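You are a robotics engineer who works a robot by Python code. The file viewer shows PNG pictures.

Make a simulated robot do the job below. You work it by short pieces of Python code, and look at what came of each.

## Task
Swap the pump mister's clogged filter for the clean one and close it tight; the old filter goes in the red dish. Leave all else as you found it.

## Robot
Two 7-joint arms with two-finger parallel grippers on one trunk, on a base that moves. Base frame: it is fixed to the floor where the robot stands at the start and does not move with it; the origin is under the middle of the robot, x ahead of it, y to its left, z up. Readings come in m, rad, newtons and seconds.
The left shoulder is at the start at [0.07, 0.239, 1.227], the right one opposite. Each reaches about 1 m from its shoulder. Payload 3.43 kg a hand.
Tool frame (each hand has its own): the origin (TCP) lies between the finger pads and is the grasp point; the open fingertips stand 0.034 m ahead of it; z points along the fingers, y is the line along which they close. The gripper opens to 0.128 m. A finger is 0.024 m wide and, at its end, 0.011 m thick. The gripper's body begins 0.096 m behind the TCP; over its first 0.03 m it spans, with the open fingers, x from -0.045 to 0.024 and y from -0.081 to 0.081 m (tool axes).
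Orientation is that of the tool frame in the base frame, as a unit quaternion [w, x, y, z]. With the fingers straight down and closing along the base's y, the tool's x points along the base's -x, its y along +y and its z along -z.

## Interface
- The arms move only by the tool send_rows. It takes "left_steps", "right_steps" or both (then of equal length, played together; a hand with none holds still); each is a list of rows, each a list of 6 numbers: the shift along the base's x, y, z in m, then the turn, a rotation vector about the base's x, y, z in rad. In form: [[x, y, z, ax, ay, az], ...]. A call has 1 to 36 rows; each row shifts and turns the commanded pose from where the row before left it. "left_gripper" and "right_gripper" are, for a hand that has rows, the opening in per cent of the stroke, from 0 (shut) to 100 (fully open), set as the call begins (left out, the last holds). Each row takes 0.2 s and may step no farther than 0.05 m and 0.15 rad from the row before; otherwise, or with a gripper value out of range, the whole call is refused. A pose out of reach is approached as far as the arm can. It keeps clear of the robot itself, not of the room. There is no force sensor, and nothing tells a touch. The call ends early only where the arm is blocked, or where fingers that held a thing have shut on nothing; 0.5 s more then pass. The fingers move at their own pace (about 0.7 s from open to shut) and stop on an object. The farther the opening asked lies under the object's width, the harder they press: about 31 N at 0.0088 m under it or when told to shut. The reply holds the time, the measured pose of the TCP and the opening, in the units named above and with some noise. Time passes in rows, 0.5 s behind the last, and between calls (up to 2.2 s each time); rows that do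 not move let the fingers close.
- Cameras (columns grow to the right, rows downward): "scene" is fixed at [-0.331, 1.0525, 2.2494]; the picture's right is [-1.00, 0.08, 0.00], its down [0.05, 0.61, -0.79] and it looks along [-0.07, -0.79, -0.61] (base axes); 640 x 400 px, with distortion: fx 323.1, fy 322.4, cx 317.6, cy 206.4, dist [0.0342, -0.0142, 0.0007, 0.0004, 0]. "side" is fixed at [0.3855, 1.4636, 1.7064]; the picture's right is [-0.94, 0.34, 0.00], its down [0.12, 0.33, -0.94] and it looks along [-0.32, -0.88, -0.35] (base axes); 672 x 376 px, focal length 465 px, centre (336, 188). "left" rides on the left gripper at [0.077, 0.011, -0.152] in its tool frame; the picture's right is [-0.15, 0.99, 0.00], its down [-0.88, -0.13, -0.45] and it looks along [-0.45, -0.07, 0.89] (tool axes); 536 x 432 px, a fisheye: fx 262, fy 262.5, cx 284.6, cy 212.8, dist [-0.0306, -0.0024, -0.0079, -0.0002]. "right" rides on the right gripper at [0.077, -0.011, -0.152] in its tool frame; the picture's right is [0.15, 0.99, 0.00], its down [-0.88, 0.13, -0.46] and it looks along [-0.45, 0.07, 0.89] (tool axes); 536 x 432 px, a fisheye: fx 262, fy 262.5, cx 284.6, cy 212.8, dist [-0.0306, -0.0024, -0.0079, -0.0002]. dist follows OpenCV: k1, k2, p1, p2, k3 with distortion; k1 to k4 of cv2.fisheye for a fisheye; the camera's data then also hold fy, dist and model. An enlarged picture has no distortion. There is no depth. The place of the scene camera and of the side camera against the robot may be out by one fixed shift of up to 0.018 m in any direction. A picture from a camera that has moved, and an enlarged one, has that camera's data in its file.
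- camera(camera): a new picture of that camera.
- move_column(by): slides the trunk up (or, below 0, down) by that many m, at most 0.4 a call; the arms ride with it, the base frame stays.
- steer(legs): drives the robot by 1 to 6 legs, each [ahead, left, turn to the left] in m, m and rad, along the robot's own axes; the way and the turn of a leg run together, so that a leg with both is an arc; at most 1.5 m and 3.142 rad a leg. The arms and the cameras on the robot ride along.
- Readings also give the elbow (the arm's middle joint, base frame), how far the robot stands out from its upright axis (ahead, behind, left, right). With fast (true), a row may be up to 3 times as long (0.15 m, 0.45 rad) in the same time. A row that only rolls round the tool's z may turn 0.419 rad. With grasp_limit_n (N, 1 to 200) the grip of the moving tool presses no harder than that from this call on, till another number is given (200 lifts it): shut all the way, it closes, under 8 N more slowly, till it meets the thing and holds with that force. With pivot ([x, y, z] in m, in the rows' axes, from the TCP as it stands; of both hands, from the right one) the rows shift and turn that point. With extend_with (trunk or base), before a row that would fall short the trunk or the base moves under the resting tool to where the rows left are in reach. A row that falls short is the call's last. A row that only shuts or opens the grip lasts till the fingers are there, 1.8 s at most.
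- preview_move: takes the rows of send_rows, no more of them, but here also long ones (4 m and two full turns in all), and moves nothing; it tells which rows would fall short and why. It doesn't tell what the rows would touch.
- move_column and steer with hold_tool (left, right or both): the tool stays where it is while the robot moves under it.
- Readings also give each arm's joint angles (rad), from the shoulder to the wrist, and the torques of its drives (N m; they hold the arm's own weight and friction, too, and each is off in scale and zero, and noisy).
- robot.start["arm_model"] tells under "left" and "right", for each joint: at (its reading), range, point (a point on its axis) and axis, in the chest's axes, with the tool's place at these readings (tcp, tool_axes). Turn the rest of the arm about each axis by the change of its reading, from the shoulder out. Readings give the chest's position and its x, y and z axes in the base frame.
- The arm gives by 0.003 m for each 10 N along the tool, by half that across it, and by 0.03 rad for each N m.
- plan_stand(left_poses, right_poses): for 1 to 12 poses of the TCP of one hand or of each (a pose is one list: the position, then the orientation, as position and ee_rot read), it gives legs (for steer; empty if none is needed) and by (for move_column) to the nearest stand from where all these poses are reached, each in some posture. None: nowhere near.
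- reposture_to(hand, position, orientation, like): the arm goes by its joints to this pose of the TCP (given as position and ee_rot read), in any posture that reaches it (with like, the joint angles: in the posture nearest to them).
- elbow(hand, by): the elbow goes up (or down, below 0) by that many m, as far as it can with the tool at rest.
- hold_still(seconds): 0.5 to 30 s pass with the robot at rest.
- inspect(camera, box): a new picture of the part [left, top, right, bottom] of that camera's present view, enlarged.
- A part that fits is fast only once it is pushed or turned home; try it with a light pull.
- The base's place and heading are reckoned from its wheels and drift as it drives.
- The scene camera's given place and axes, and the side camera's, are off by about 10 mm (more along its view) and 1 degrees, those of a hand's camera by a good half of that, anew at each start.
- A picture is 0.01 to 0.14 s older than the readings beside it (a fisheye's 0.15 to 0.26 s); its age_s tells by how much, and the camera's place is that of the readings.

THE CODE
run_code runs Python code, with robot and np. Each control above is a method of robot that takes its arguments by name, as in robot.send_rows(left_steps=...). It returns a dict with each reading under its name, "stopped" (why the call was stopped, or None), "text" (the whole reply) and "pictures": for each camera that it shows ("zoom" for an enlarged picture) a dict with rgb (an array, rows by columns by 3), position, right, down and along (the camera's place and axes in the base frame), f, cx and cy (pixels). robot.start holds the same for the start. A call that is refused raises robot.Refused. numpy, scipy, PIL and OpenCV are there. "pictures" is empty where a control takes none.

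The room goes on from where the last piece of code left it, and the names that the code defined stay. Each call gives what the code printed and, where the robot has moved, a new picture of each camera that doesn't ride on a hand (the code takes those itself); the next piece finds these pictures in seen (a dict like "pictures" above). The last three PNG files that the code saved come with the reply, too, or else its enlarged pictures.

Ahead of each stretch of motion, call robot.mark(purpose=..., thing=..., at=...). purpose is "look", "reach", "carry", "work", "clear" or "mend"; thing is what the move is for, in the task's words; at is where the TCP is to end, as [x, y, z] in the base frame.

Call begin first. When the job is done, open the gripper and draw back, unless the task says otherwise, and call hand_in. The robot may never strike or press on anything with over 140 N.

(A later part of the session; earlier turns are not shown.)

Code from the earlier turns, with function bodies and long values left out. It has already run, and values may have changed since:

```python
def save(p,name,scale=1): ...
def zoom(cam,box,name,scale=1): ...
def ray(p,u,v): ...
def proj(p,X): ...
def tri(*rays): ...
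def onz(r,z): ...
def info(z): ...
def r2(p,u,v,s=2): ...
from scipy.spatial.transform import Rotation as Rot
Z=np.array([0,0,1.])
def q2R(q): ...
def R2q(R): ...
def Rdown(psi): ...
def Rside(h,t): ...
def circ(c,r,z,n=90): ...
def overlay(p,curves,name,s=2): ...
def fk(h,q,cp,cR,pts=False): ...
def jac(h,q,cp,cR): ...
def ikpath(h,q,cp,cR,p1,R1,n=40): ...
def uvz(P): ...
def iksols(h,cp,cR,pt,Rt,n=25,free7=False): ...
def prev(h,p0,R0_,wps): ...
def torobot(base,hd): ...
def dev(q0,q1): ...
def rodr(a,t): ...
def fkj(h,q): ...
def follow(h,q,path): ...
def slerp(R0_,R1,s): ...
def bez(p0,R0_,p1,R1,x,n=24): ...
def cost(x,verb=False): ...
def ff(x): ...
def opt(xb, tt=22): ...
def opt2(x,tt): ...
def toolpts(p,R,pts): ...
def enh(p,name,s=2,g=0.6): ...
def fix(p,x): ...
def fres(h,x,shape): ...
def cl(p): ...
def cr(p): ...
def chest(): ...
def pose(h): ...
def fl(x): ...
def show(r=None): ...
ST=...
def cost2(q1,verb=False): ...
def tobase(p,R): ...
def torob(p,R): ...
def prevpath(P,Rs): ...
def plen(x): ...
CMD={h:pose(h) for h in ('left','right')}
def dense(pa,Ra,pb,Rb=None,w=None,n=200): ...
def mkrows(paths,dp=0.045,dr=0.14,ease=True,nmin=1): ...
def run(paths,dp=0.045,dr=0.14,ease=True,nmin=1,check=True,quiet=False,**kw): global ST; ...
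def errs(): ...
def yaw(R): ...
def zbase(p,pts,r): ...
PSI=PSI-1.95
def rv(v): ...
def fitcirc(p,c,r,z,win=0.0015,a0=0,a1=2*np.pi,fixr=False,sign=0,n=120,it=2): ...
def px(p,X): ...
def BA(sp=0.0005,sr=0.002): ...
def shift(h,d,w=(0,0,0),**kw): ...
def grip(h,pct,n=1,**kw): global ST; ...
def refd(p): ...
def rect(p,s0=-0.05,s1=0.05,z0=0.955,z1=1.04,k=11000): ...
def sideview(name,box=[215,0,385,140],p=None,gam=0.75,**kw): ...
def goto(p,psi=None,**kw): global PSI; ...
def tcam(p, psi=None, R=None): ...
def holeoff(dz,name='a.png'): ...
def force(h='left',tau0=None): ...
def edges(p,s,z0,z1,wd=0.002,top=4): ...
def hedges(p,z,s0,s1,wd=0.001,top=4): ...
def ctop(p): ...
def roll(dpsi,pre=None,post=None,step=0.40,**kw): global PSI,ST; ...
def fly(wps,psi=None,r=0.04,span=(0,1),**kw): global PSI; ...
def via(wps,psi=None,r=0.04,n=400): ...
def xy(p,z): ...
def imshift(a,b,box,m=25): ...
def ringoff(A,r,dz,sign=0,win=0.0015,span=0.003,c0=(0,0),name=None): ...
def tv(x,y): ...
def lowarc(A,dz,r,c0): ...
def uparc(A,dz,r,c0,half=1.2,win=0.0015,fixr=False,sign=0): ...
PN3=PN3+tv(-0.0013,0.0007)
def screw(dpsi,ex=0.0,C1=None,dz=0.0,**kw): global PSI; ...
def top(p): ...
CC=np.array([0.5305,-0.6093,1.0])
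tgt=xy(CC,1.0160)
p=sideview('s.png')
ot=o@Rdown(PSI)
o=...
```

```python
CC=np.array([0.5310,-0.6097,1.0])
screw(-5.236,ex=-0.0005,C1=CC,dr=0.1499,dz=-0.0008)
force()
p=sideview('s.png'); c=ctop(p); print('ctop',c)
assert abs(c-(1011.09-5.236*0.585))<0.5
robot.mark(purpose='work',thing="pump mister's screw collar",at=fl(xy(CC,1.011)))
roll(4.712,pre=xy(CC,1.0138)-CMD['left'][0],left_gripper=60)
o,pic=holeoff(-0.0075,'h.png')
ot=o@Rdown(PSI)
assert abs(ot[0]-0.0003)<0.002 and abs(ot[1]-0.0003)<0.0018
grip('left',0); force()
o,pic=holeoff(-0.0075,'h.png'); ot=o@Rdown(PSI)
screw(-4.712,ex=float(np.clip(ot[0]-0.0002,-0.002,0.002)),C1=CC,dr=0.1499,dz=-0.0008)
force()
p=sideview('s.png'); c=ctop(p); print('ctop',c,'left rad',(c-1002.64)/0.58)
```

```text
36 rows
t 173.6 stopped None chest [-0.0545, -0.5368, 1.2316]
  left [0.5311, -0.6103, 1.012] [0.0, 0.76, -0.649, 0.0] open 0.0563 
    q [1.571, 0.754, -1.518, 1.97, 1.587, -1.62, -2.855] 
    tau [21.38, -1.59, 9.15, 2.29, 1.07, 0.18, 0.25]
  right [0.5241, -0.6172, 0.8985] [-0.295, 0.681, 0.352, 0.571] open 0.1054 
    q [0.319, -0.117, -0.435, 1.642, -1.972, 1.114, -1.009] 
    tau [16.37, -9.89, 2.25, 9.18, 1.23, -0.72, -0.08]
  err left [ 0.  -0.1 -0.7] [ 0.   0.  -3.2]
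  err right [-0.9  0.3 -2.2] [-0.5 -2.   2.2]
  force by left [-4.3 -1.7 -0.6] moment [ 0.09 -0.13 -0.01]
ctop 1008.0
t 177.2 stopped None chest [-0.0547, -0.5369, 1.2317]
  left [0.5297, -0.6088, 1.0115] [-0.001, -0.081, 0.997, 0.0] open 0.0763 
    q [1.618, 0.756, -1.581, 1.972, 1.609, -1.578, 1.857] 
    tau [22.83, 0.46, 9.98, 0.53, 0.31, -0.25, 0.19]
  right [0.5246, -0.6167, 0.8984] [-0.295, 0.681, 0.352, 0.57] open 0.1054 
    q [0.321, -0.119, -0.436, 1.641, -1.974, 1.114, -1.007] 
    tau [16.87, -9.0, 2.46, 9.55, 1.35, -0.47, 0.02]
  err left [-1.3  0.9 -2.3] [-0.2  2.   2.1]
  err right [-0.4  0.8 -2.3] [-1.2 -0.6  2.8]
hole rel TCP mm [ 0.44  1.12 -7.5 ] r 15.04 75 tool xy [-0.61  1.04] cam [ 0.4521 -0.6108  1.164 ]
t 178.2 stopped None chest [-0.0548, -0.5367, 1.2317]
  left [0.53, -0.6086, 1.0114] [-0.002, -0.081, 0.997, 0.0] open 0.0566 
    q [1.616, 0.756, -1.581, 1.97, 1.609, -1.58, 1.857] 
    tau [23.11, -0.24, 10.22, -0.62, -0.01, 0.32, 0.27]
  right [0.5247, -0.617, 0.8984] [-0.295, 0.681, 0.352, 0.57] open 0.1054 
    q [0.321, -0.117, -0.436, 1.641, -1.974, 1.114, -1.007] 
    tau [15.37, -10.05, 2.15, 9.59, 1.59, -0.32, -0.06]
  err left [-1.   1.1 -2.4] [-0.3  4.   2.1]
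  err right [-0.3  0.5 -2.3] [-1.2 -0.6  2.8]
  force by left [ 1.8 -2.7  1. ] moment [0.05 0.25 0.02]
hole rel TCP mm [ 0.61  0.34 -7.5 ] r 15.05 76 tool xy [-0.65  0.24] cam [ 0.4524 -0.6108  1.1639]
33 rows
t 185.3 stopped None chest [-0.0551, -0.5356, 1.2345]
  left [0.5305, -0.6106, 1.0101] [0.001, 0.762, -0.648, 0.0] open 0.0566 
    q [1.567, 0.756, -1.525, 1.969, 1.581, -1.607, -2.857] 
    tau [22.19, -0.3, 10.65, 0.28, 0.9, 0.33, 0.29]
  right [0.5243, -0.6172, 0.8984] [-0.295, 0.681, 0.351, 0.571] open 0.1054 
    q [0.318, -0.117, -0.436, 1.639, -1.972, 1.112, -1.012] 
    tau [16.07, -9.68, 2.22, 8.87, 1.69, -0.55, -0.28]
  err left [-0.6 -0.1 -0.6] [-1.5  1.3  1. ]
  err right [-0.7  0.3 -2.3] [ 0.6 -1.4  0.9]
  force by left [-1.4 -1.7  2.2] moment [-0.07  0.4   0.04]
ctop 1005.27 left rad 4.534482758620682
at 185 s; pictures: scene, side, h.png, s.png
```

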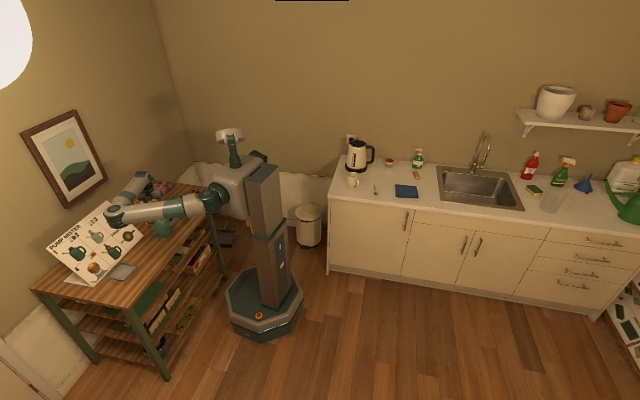

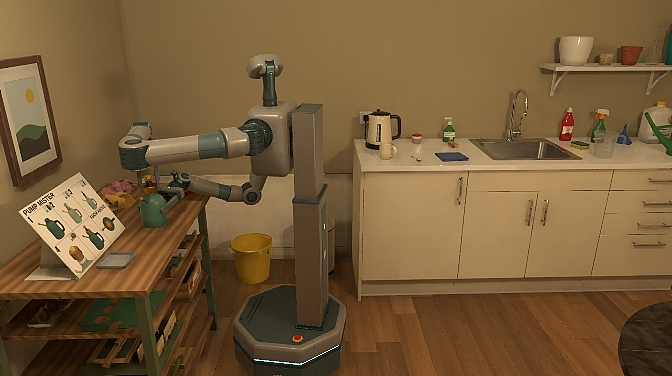

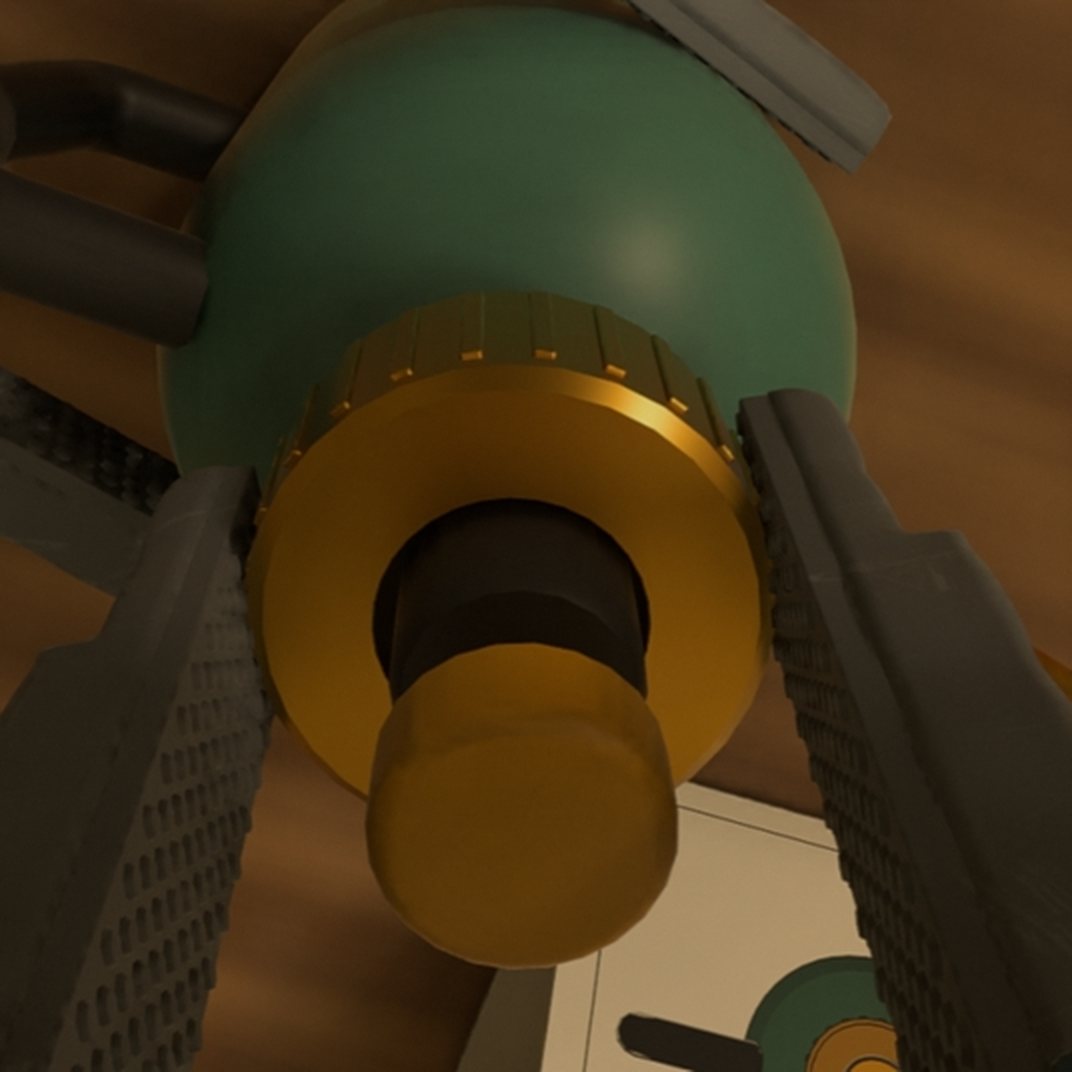

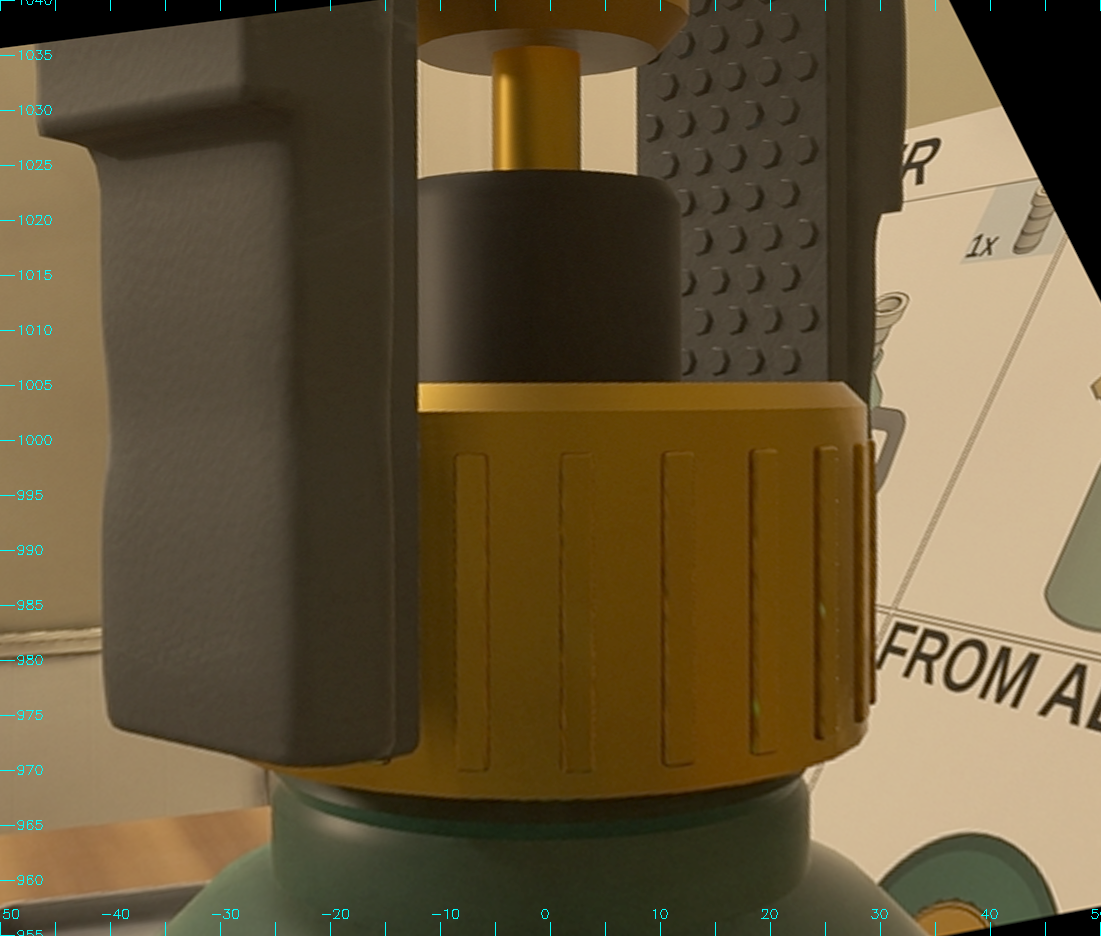

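```python
CC=np.array([0.5312,-0.6093,1.0])
robot.mark(purpose='work',thing="pump mister's screw collar",at=fl(xy(CC,1.009)))
roll(5.236,pre=xy(CC,1.0115)-CMD['left'][0],left_gripper=60)
o,pic=holeoff(-0.0075,'h.png')
ot=o@Rdown(PSI)
assert abs(ot[0]-0.0003)<0.002 and abs(ot[1]-0.0003)<0.0018
grip('left',0); force()
o,pic=holeoff(-0.0075,'h0.png'); ot=o@Rdown(PSI); EX=float(np.clip(ot[0]-0.0002,-0.002,0.002))
screw(-4.45,ex=EX,C1=CC,dr=0.1499,dz=-0.0008)
force()
p=sideview('s.png'); c=ctop(p); print('ctop',c,'left rad',(c-1002.64)/0.58); top(p)
o,pic=holeoff(-0.0075,'h.png')
```

```text
t 189.9 stopped None chest [-0.0542, -0.5369, 1.2289]
  left [0.5305, -0.6087, 1.0092] [0.0, -0.335, 0.942, 0.003] open 0.0766 
    q [1.62, 0.754, -1.583, 1.97, 1.611, -1.581, 2.379] 
    tau [22.12, 0.24, 9.23, -0.19, 0.24, -0.24, 0.18]
  right [0.5246, -0.6168, 0.8984] [-0.295, 0.681, 0.352, 0.57] open 0.1054 
    q [0.321, -0.119, -0.435, 1.648, -1.977, 1.117, -1.0] 
    tau [16.96, -8.93, 3.05, 10.18, 1.45, -0.66, -0.07]
  err left [-0.7  0.6 -2.3] [ 5.7  2.  -0.6]
  err right [-0.4  0.7 -2.3] [-1.2 -0.6  2.8]
hole rel TCP mm [ 0.78  0.45 -7.5 ] r 15.03 75 tool xy [-0.89 -0.14] cam [ 0.4617 -0.6505  1.1624]
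t 190.9 stopped None chest [-0.0541, -0.5371, 1.2289]
  left [0.5288, -0.6091, 1.009] [-0.001, -0.335, 0.942, 0.003] open 0.0563 
    q [1.62, 0.756, -1.583, 1.969, 1.611, -1.581, 2.377] 
    tau [22.11, 1.57, 9.36, 0.75, 0.75, -0.54, 0.24]
  right [0.5245, -0.6166, 0.8984] [-0.295, 0.681, 0.352, 0.57] open 0.1054 
    q [0.321, -0.12, -0.435, 1.648, -1.979, 1.117, -1.0] 
    tau [16.86, -8.31, 3.19, 9.34, 1.2, -0.71, -0.12]
  err left [-2.4  0.2 -2.5] [ 5.   3.9 -0.6]
  err right [-0.5  0.9 -2.3] [-1.2 -0.6  2.8]
  force by left [-1.   2.1  1.2] moment [-0.14  0.23 -0.01]
hole rel TCP mm [-0.27  0.15 -7.5 ] r 15.06 75 tool xy [0.11 0.28] cam [ 0.4637 -0.6489  1.1615]
31 rows
t 197.6 stopped None chest [-0.0553, -0.5371, 1.2337]
  left [0.5304, -0.6095, 1.0075] [0.002, 0.952, -0.307, 0.0] open 0.0563 
    q [1.576, 0.761, -1.543, 1.97, 1.585, -1.593, -2.075] 
    tau [20.92, 0.05, 9.75, 1.95, 0.75, -0.71, 0.15]
  right [0.5244, -0.6168, 0.8984] [-0.295, 0.681, 0.352, 0.57] open 0.1054 
    q [0.318, -0.117, -0.436, 1.637, -1.972, 1.11, -1.014] 
    tau [17.0, -8.42, 2.43, 8.89, 1.26, -0.5, -0.04]
  err left [-0.9 -0.1 -1.1] [-3.8  1.2  0.5]
  err right [-0.6  0.7 -2.3] [-1.2 -0.6  2.8]
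  force by left [-2.7  1.7  1.2] moment [ 0.11 -0.16 -0.11]
ctop 1020.73 left rad 31.18965517241385
   top (-20.0, [(1000.09, 43), (1002.64, 25)])
   top (-8.0, [(1019.64, 0), (999.18, 0)])
   top (0.0, [(1018.73, 0), (1017.36, 0)])
   top (8.0, [(1017.91, 0), (1019.18, 0)])
   top (20.0, [(1003.27, 13), (1002.82, 12)])
hole rel TCP mm [-0.06 -0.32 -7.5 ] r 15.05 75 tool xy [0.14 0.29] cam [ 0.5891 -0.6636  1.1587]
at 198 s; pictures: scene, side, h0.png, s.png, h.png
```

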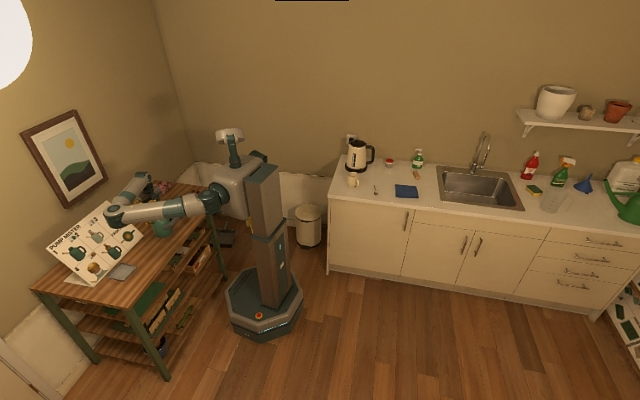

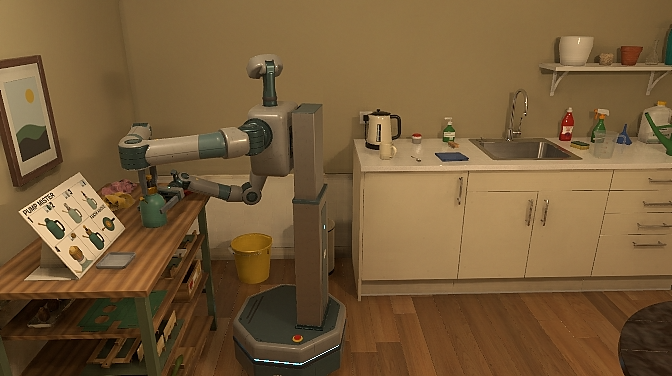

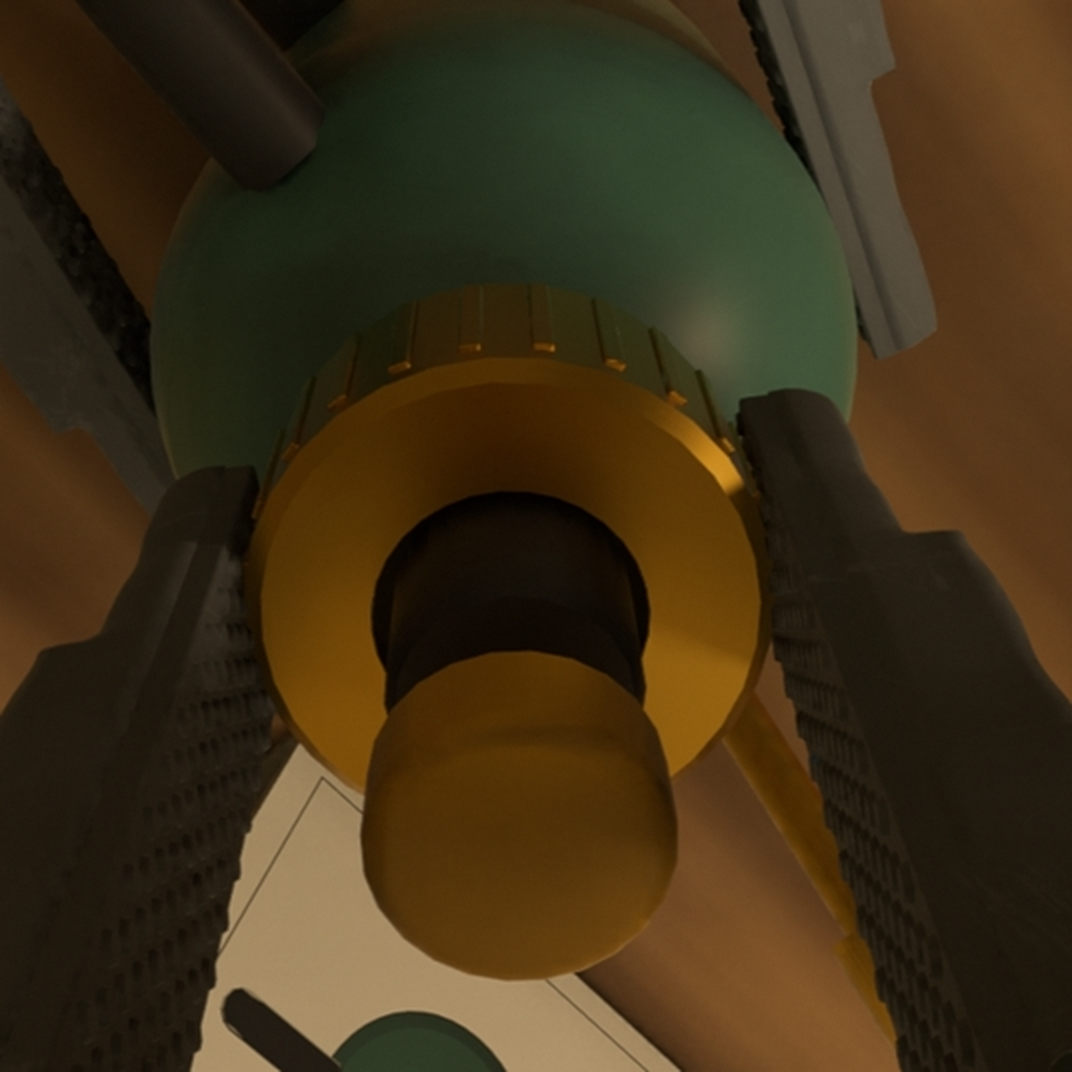

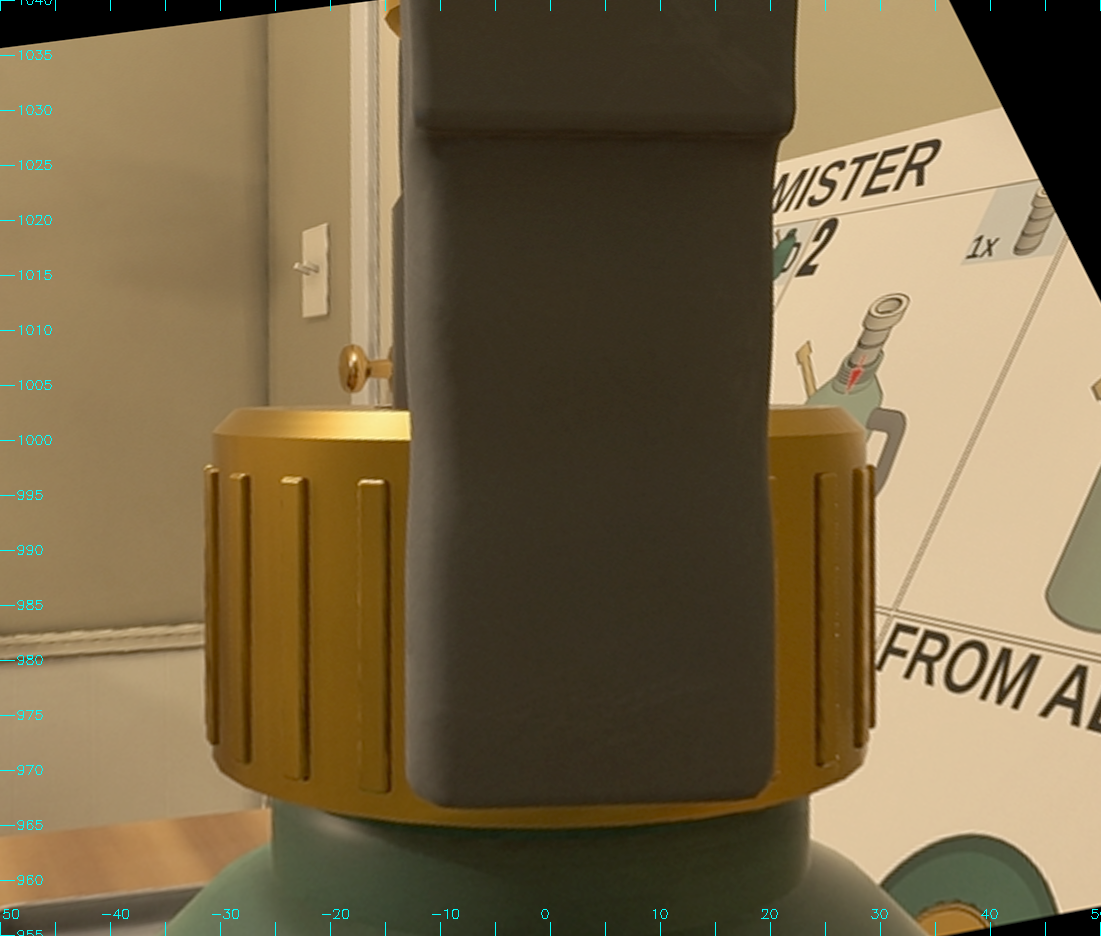

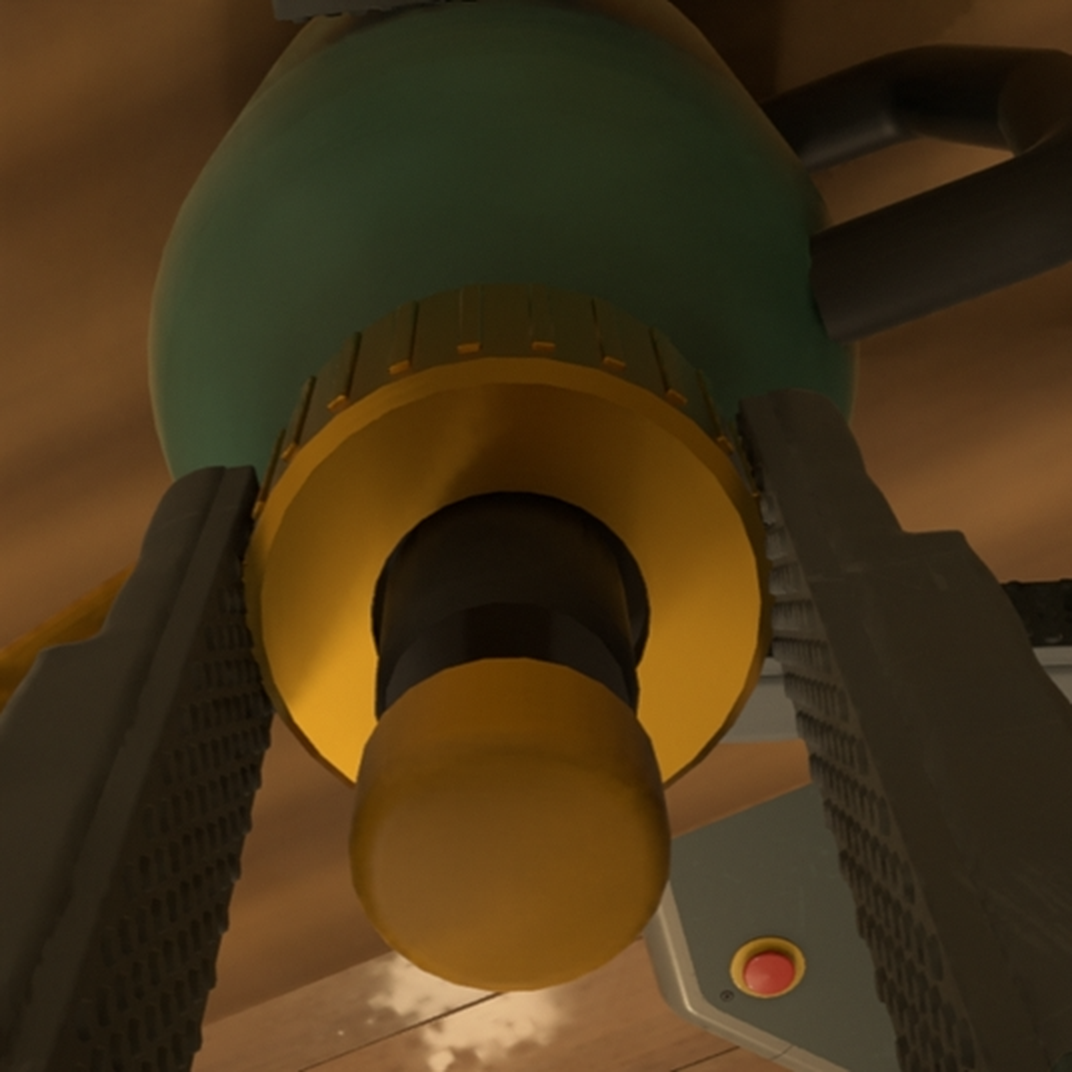

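```python
def ribs(p): return hedges(p,0.985,-0.030,-0.014), hedges(p,0.985,0.012,0.028)
print(ribs(p))
screw(-0.22,ex=EX,dr=0.08)
force()
p=sideview('s.png'); top(p); print(ribs(p))
o,pic=holeoff(-0.0075,'h.png')
```

```text
([(-27.18, 12.4), (-21.91, 13.1), (-15.18, 9.0), (-14.45, 10.5)], [(20.36, 9.1), (24.0, 11.9), (24.64, 7.4), (27.45, 9.6)])
4 rows
t 198.7 stopped None chest [-0.0556, -0.537, 1.2337]
  left [0.5305, -0.6094, 1.0074] [0.003, 0.913, -0.408, -0.001] open 0.0563 
    q [1.569, 0.759, -1.536, 1.969, 1.583, -1.599, -2.293] 
    tau [22.59, 0.57, 9.3, 0.48, 0.52, 0.0, 0.2]
  right [0.5245, -0.6166, 0.8984] [-0.294, 0.682, 0.35, 0.571] open 0.1054 
    q [0.316, -0.119, -0.436, 1.639, -1.976, 1.108, -1.011] 
    tau [16.48, -8.59, 2.6, 9.49, 1.34, -0.44, -0.03]
  err left [-0.8 -0.  -1.1] [-4.7  4.3  3.9]
  err right [-0.5  0.9 -2.3] [-0.2 -0.4 -2.3]
  force by left [-0.3 -0.4  0.2] moment [-0.1   0.22 -0.05]
   top (-20.0, [(999.91, 1), (997.45, 0)])
   top (-8.0, [(998.09, 0), (1000.73, 0)])
   top (0.0, [(1019.09, 0), (1019.64, 0)])
   top (8.0, [(1002.27, 0), (1015.0, 0)])
   top (20.0, [(1003.27, 25), (1002.64, 24)])
([(-29.73, 7.0), (-27.18, 12.0), (-26.36, 16.0), (-22.91, 6.6)], [(12.27, 10.1), (19.36, 12.7), (19.91, 8.7), (24.82, 9.7)])
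hole rel TCP mm [-0.12 -0.3  -7.5 ] r 15.06 76 tool xy [0.14 0.29] cam [ 0.5744 -0.6744  1.1591]
at 199 s; pictures: scene, side, s.png, h.png
```

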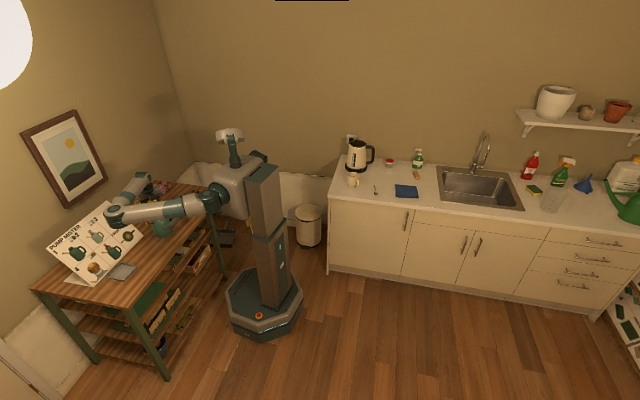

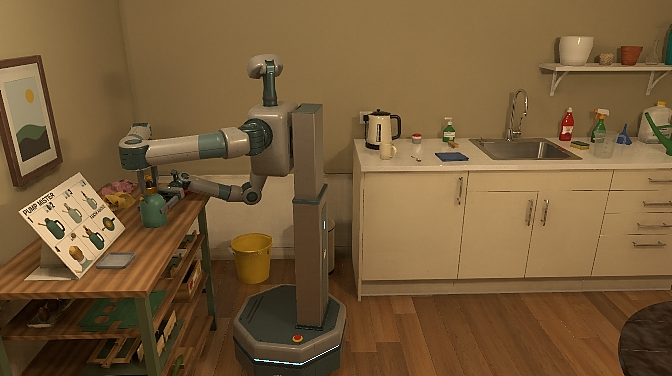

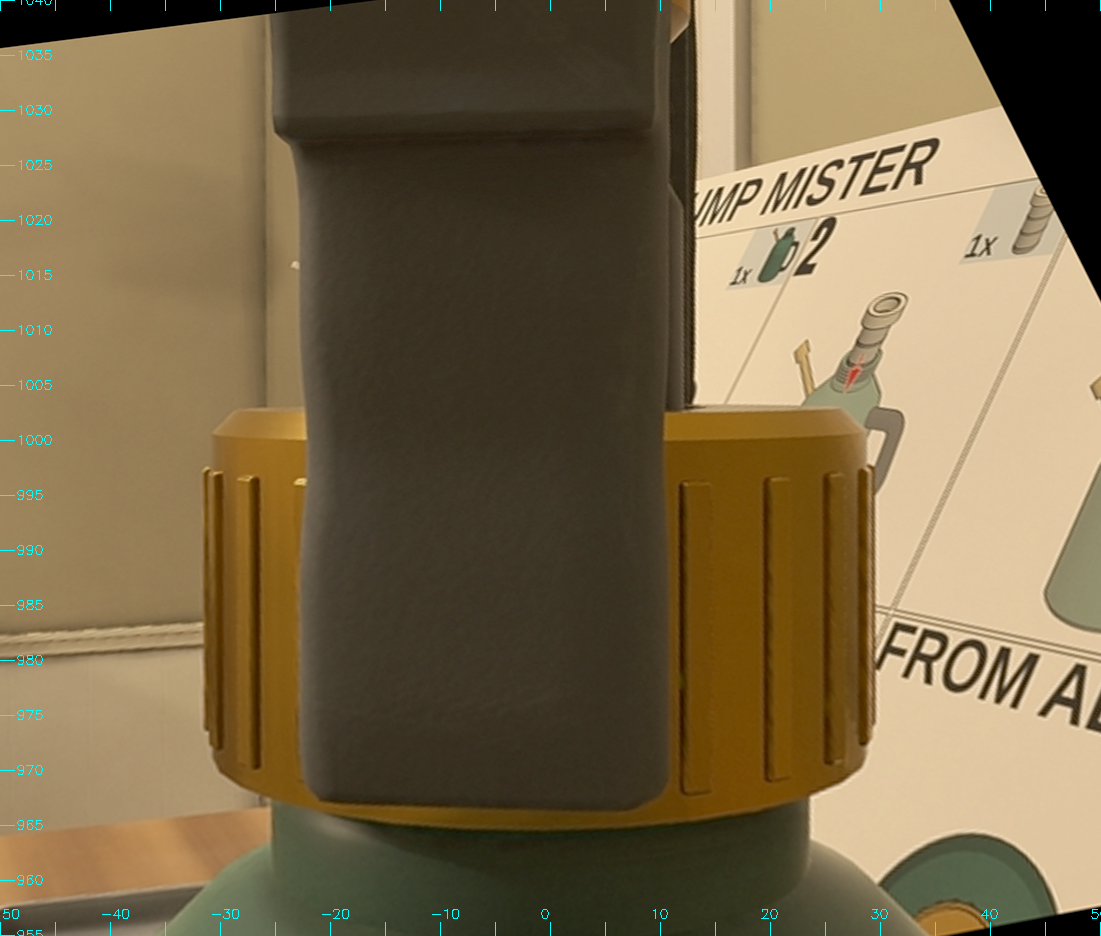

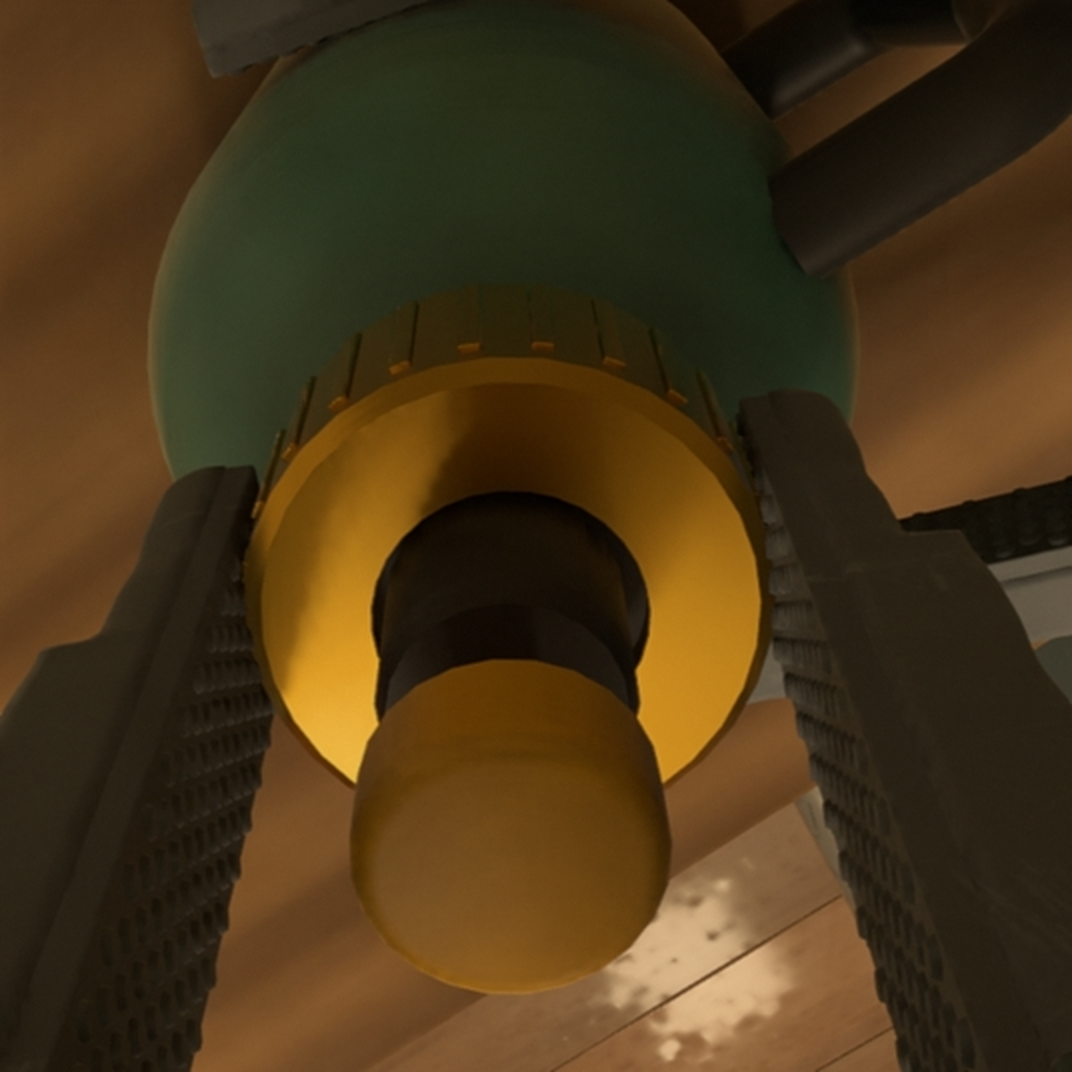

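```python
def yawerr(): return Rot.from_matrix(pose('left')[1]@CMD['left'][1].T).as_rotvec()[2]
for k in range(3):
    screw(-0.18,ex=EX,dr=0.09)
    force()
    p=sideview('s.png'); print(edges(p,0.02,0.997,1.008)); print(ribs(p))
    if ST['left_joint torques'][6]<-0.05 or yawerr()>0.012: break
o,pic=holeoff(-0.0075,'h.png'); print(PSI)
```

```text
4 rows
t 199.9 stopped None chest [-0.0558, -0.537, 1.2337]
  left [0.5308, -0.609, 1.0074] [0.003, 0.877, -0.481, -0.002] open 0.0563 
    q [1.566, 0.759, -1.531, 1.967, 1.583, -1.602, -2.456] 
    tau [21.82, 0.97, 9.42, 0.6, -0.18, -0.75, -0.43]
  right [0.5258, -0.6151, 0.9002] [-0.289, 0.685, 0.345, 0.573] open 0.1054 
    q [0.309, -0.12, -0.436, 1.648, -1.993, 1.098, -1.0] 
    tau [16.56, -8.97, 2.89, 10.13, 1.41, -0.48, -0.19]
  err left [-0.4  0.4 -1. ] [-3.3  6.4 21.1]
  err right [ 0.8  2.4 -0.5] [ -1.6  -0.2 -18.1]
  force by left [2.2 1.8 0.1] moment [ 0.03  0.02 -0.68]
[(np.float64(1003.18), np.float64(27.8)), (np.float64(1002.64), np.float64(19.5)), (np.float64(1000.18), np.float64(10.3)), (np.float64(1006.91), np.float64(3.1))]
([(-29.36, 11.2), (-28.91, 6.9), (-28.36, 2.6), (-27.36, 0.8)], [(15.18, 9.8), (21.91, 10.8), (26.45, 8.7), (27.27, 10.2)])
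hole rel TCP mm [-0.18 -0.26 -7.5 ] r 15.06 74 tool xy [0.13 0.29] cam [ 0.5647 -0.6791  1.1601]
-4.166
at 200 s; pictures: scene, side, s.png, h.png
```

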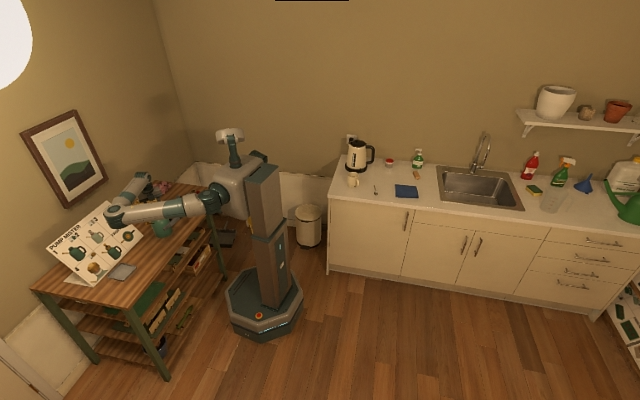

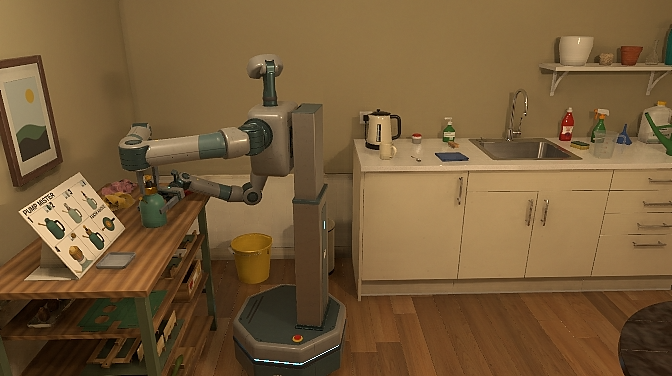

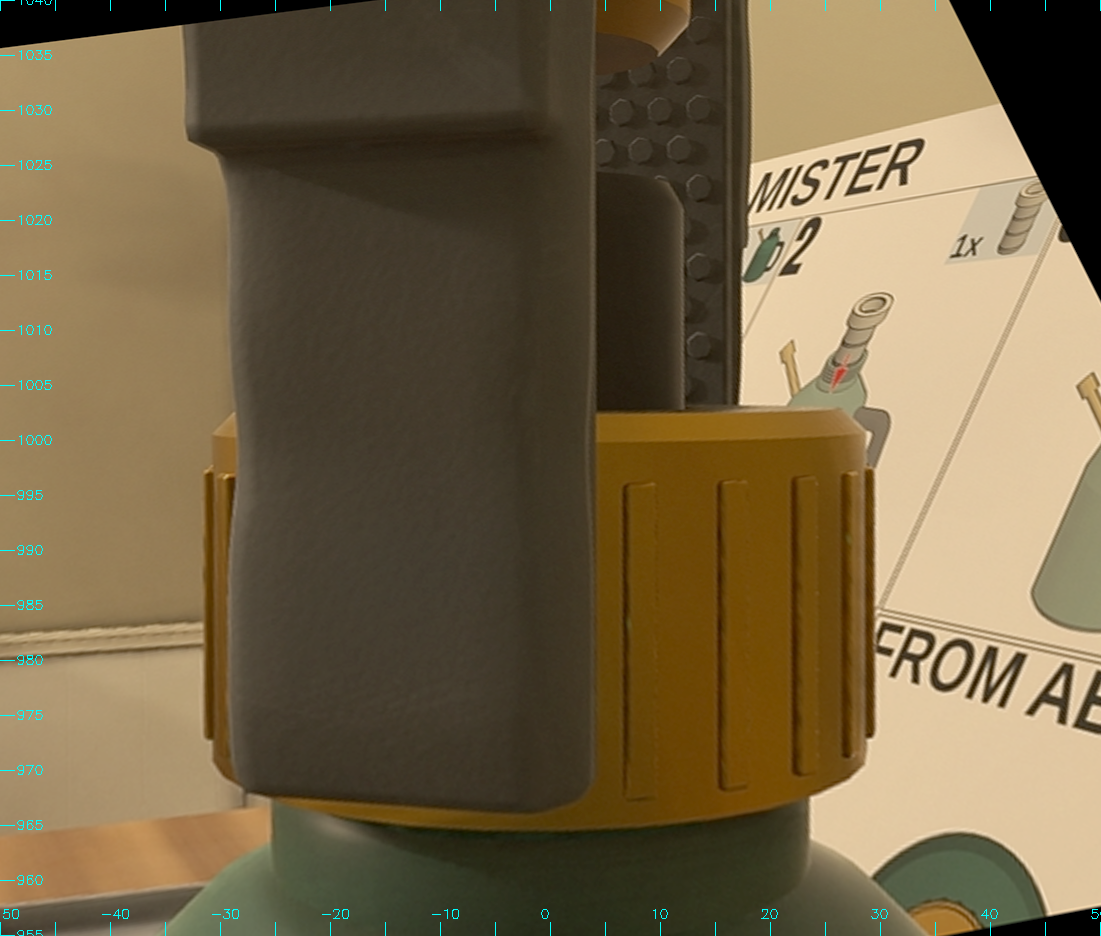

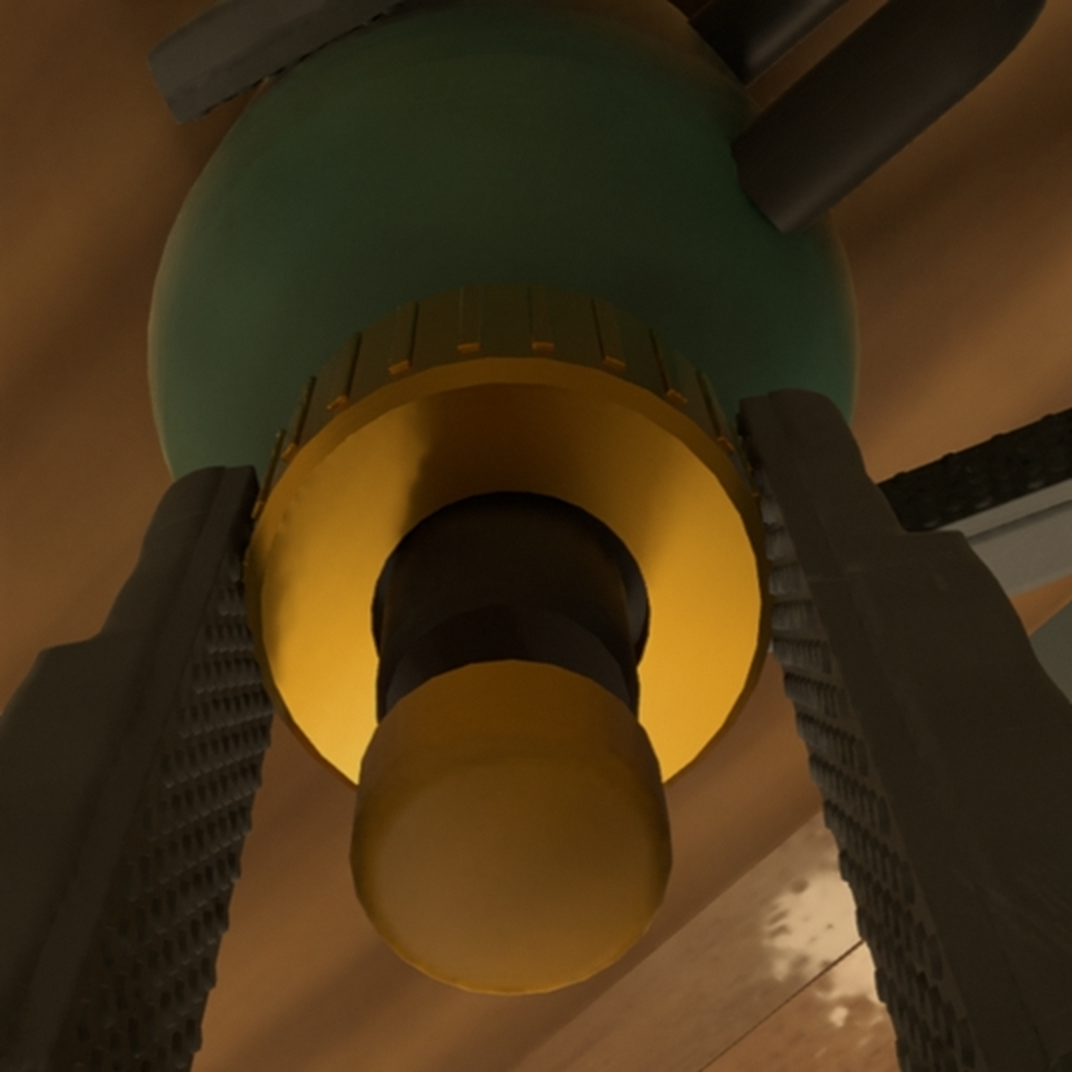

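```python
print(hedges(p,0.985,0.005,0.028))
screw(-0.06,ex=EX,dr=0.04)
force()
p=sideview('s.png'); print(edges(p,0.008,0.997,1.008)); print(hedges(p,0.985,0.003,0.028))
o,pic=holeoff(-0.0075,'h.png'); print(PSI)
```

```text
[(6.55, 10.9), (15.18, 9.8), (21.91, 10.8), (27.27, 10.2)]
3 rows
t 200.7 stopped None chest [-0.0537, -0.5365, 1.2345]
  left [0.5317, -0.6081, 1.0069] [0.002, 0.865, -0.502, -0.002] open 0.0567 
    q [1.564, 0.759, -1.531, 1.969, 1.581, -1.604, -2.505] 
    tau [19.95, 0.02, 9.13, 1.86, 0.2, -0.89, -0.79]
  right [0.5258, -0.6149, 0.9002] [-0.288, 0.686, 0.343, 0.574] open 0.1054 
    q [0.305, -0.122, -0.436, 1.651, -1.998, 1.093, -0.998] 
    tau [16.12, -8.64, 3.94, 10.45, 1.41, -0.44, -0.24]
  err left [ 0.5  1.3 -1.4] [-1.4  5.5 32.7]
  err right [ 0.8  2.6 -0.5] [ -0.6   0.  -23.3]
  force by left [ 0.1  2.2 -1.1] moment [ 0.1  -0.11 -1.04]
[(np.float64(1002.45), np.float64(17.3)), (np.float64(999.91), np.float64(7.2)), (np.float64(1001.09), np.float64(0.5)), (np.float64(1000.64), np.float64(0.3))]
[(5.18, 8.5), (13.91, 8.4), (21.0, 9.4), (25.91, 7.8)]
hole rel TCP mm [-0.04 -0.41 -7.5 ] r 15.05 75 tool xy [0.35 0.23] cam [ 0.5601 -0.6807  1.1589]
-4.226
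at 201 s; pictures: scene, side, s.png, h.png
```

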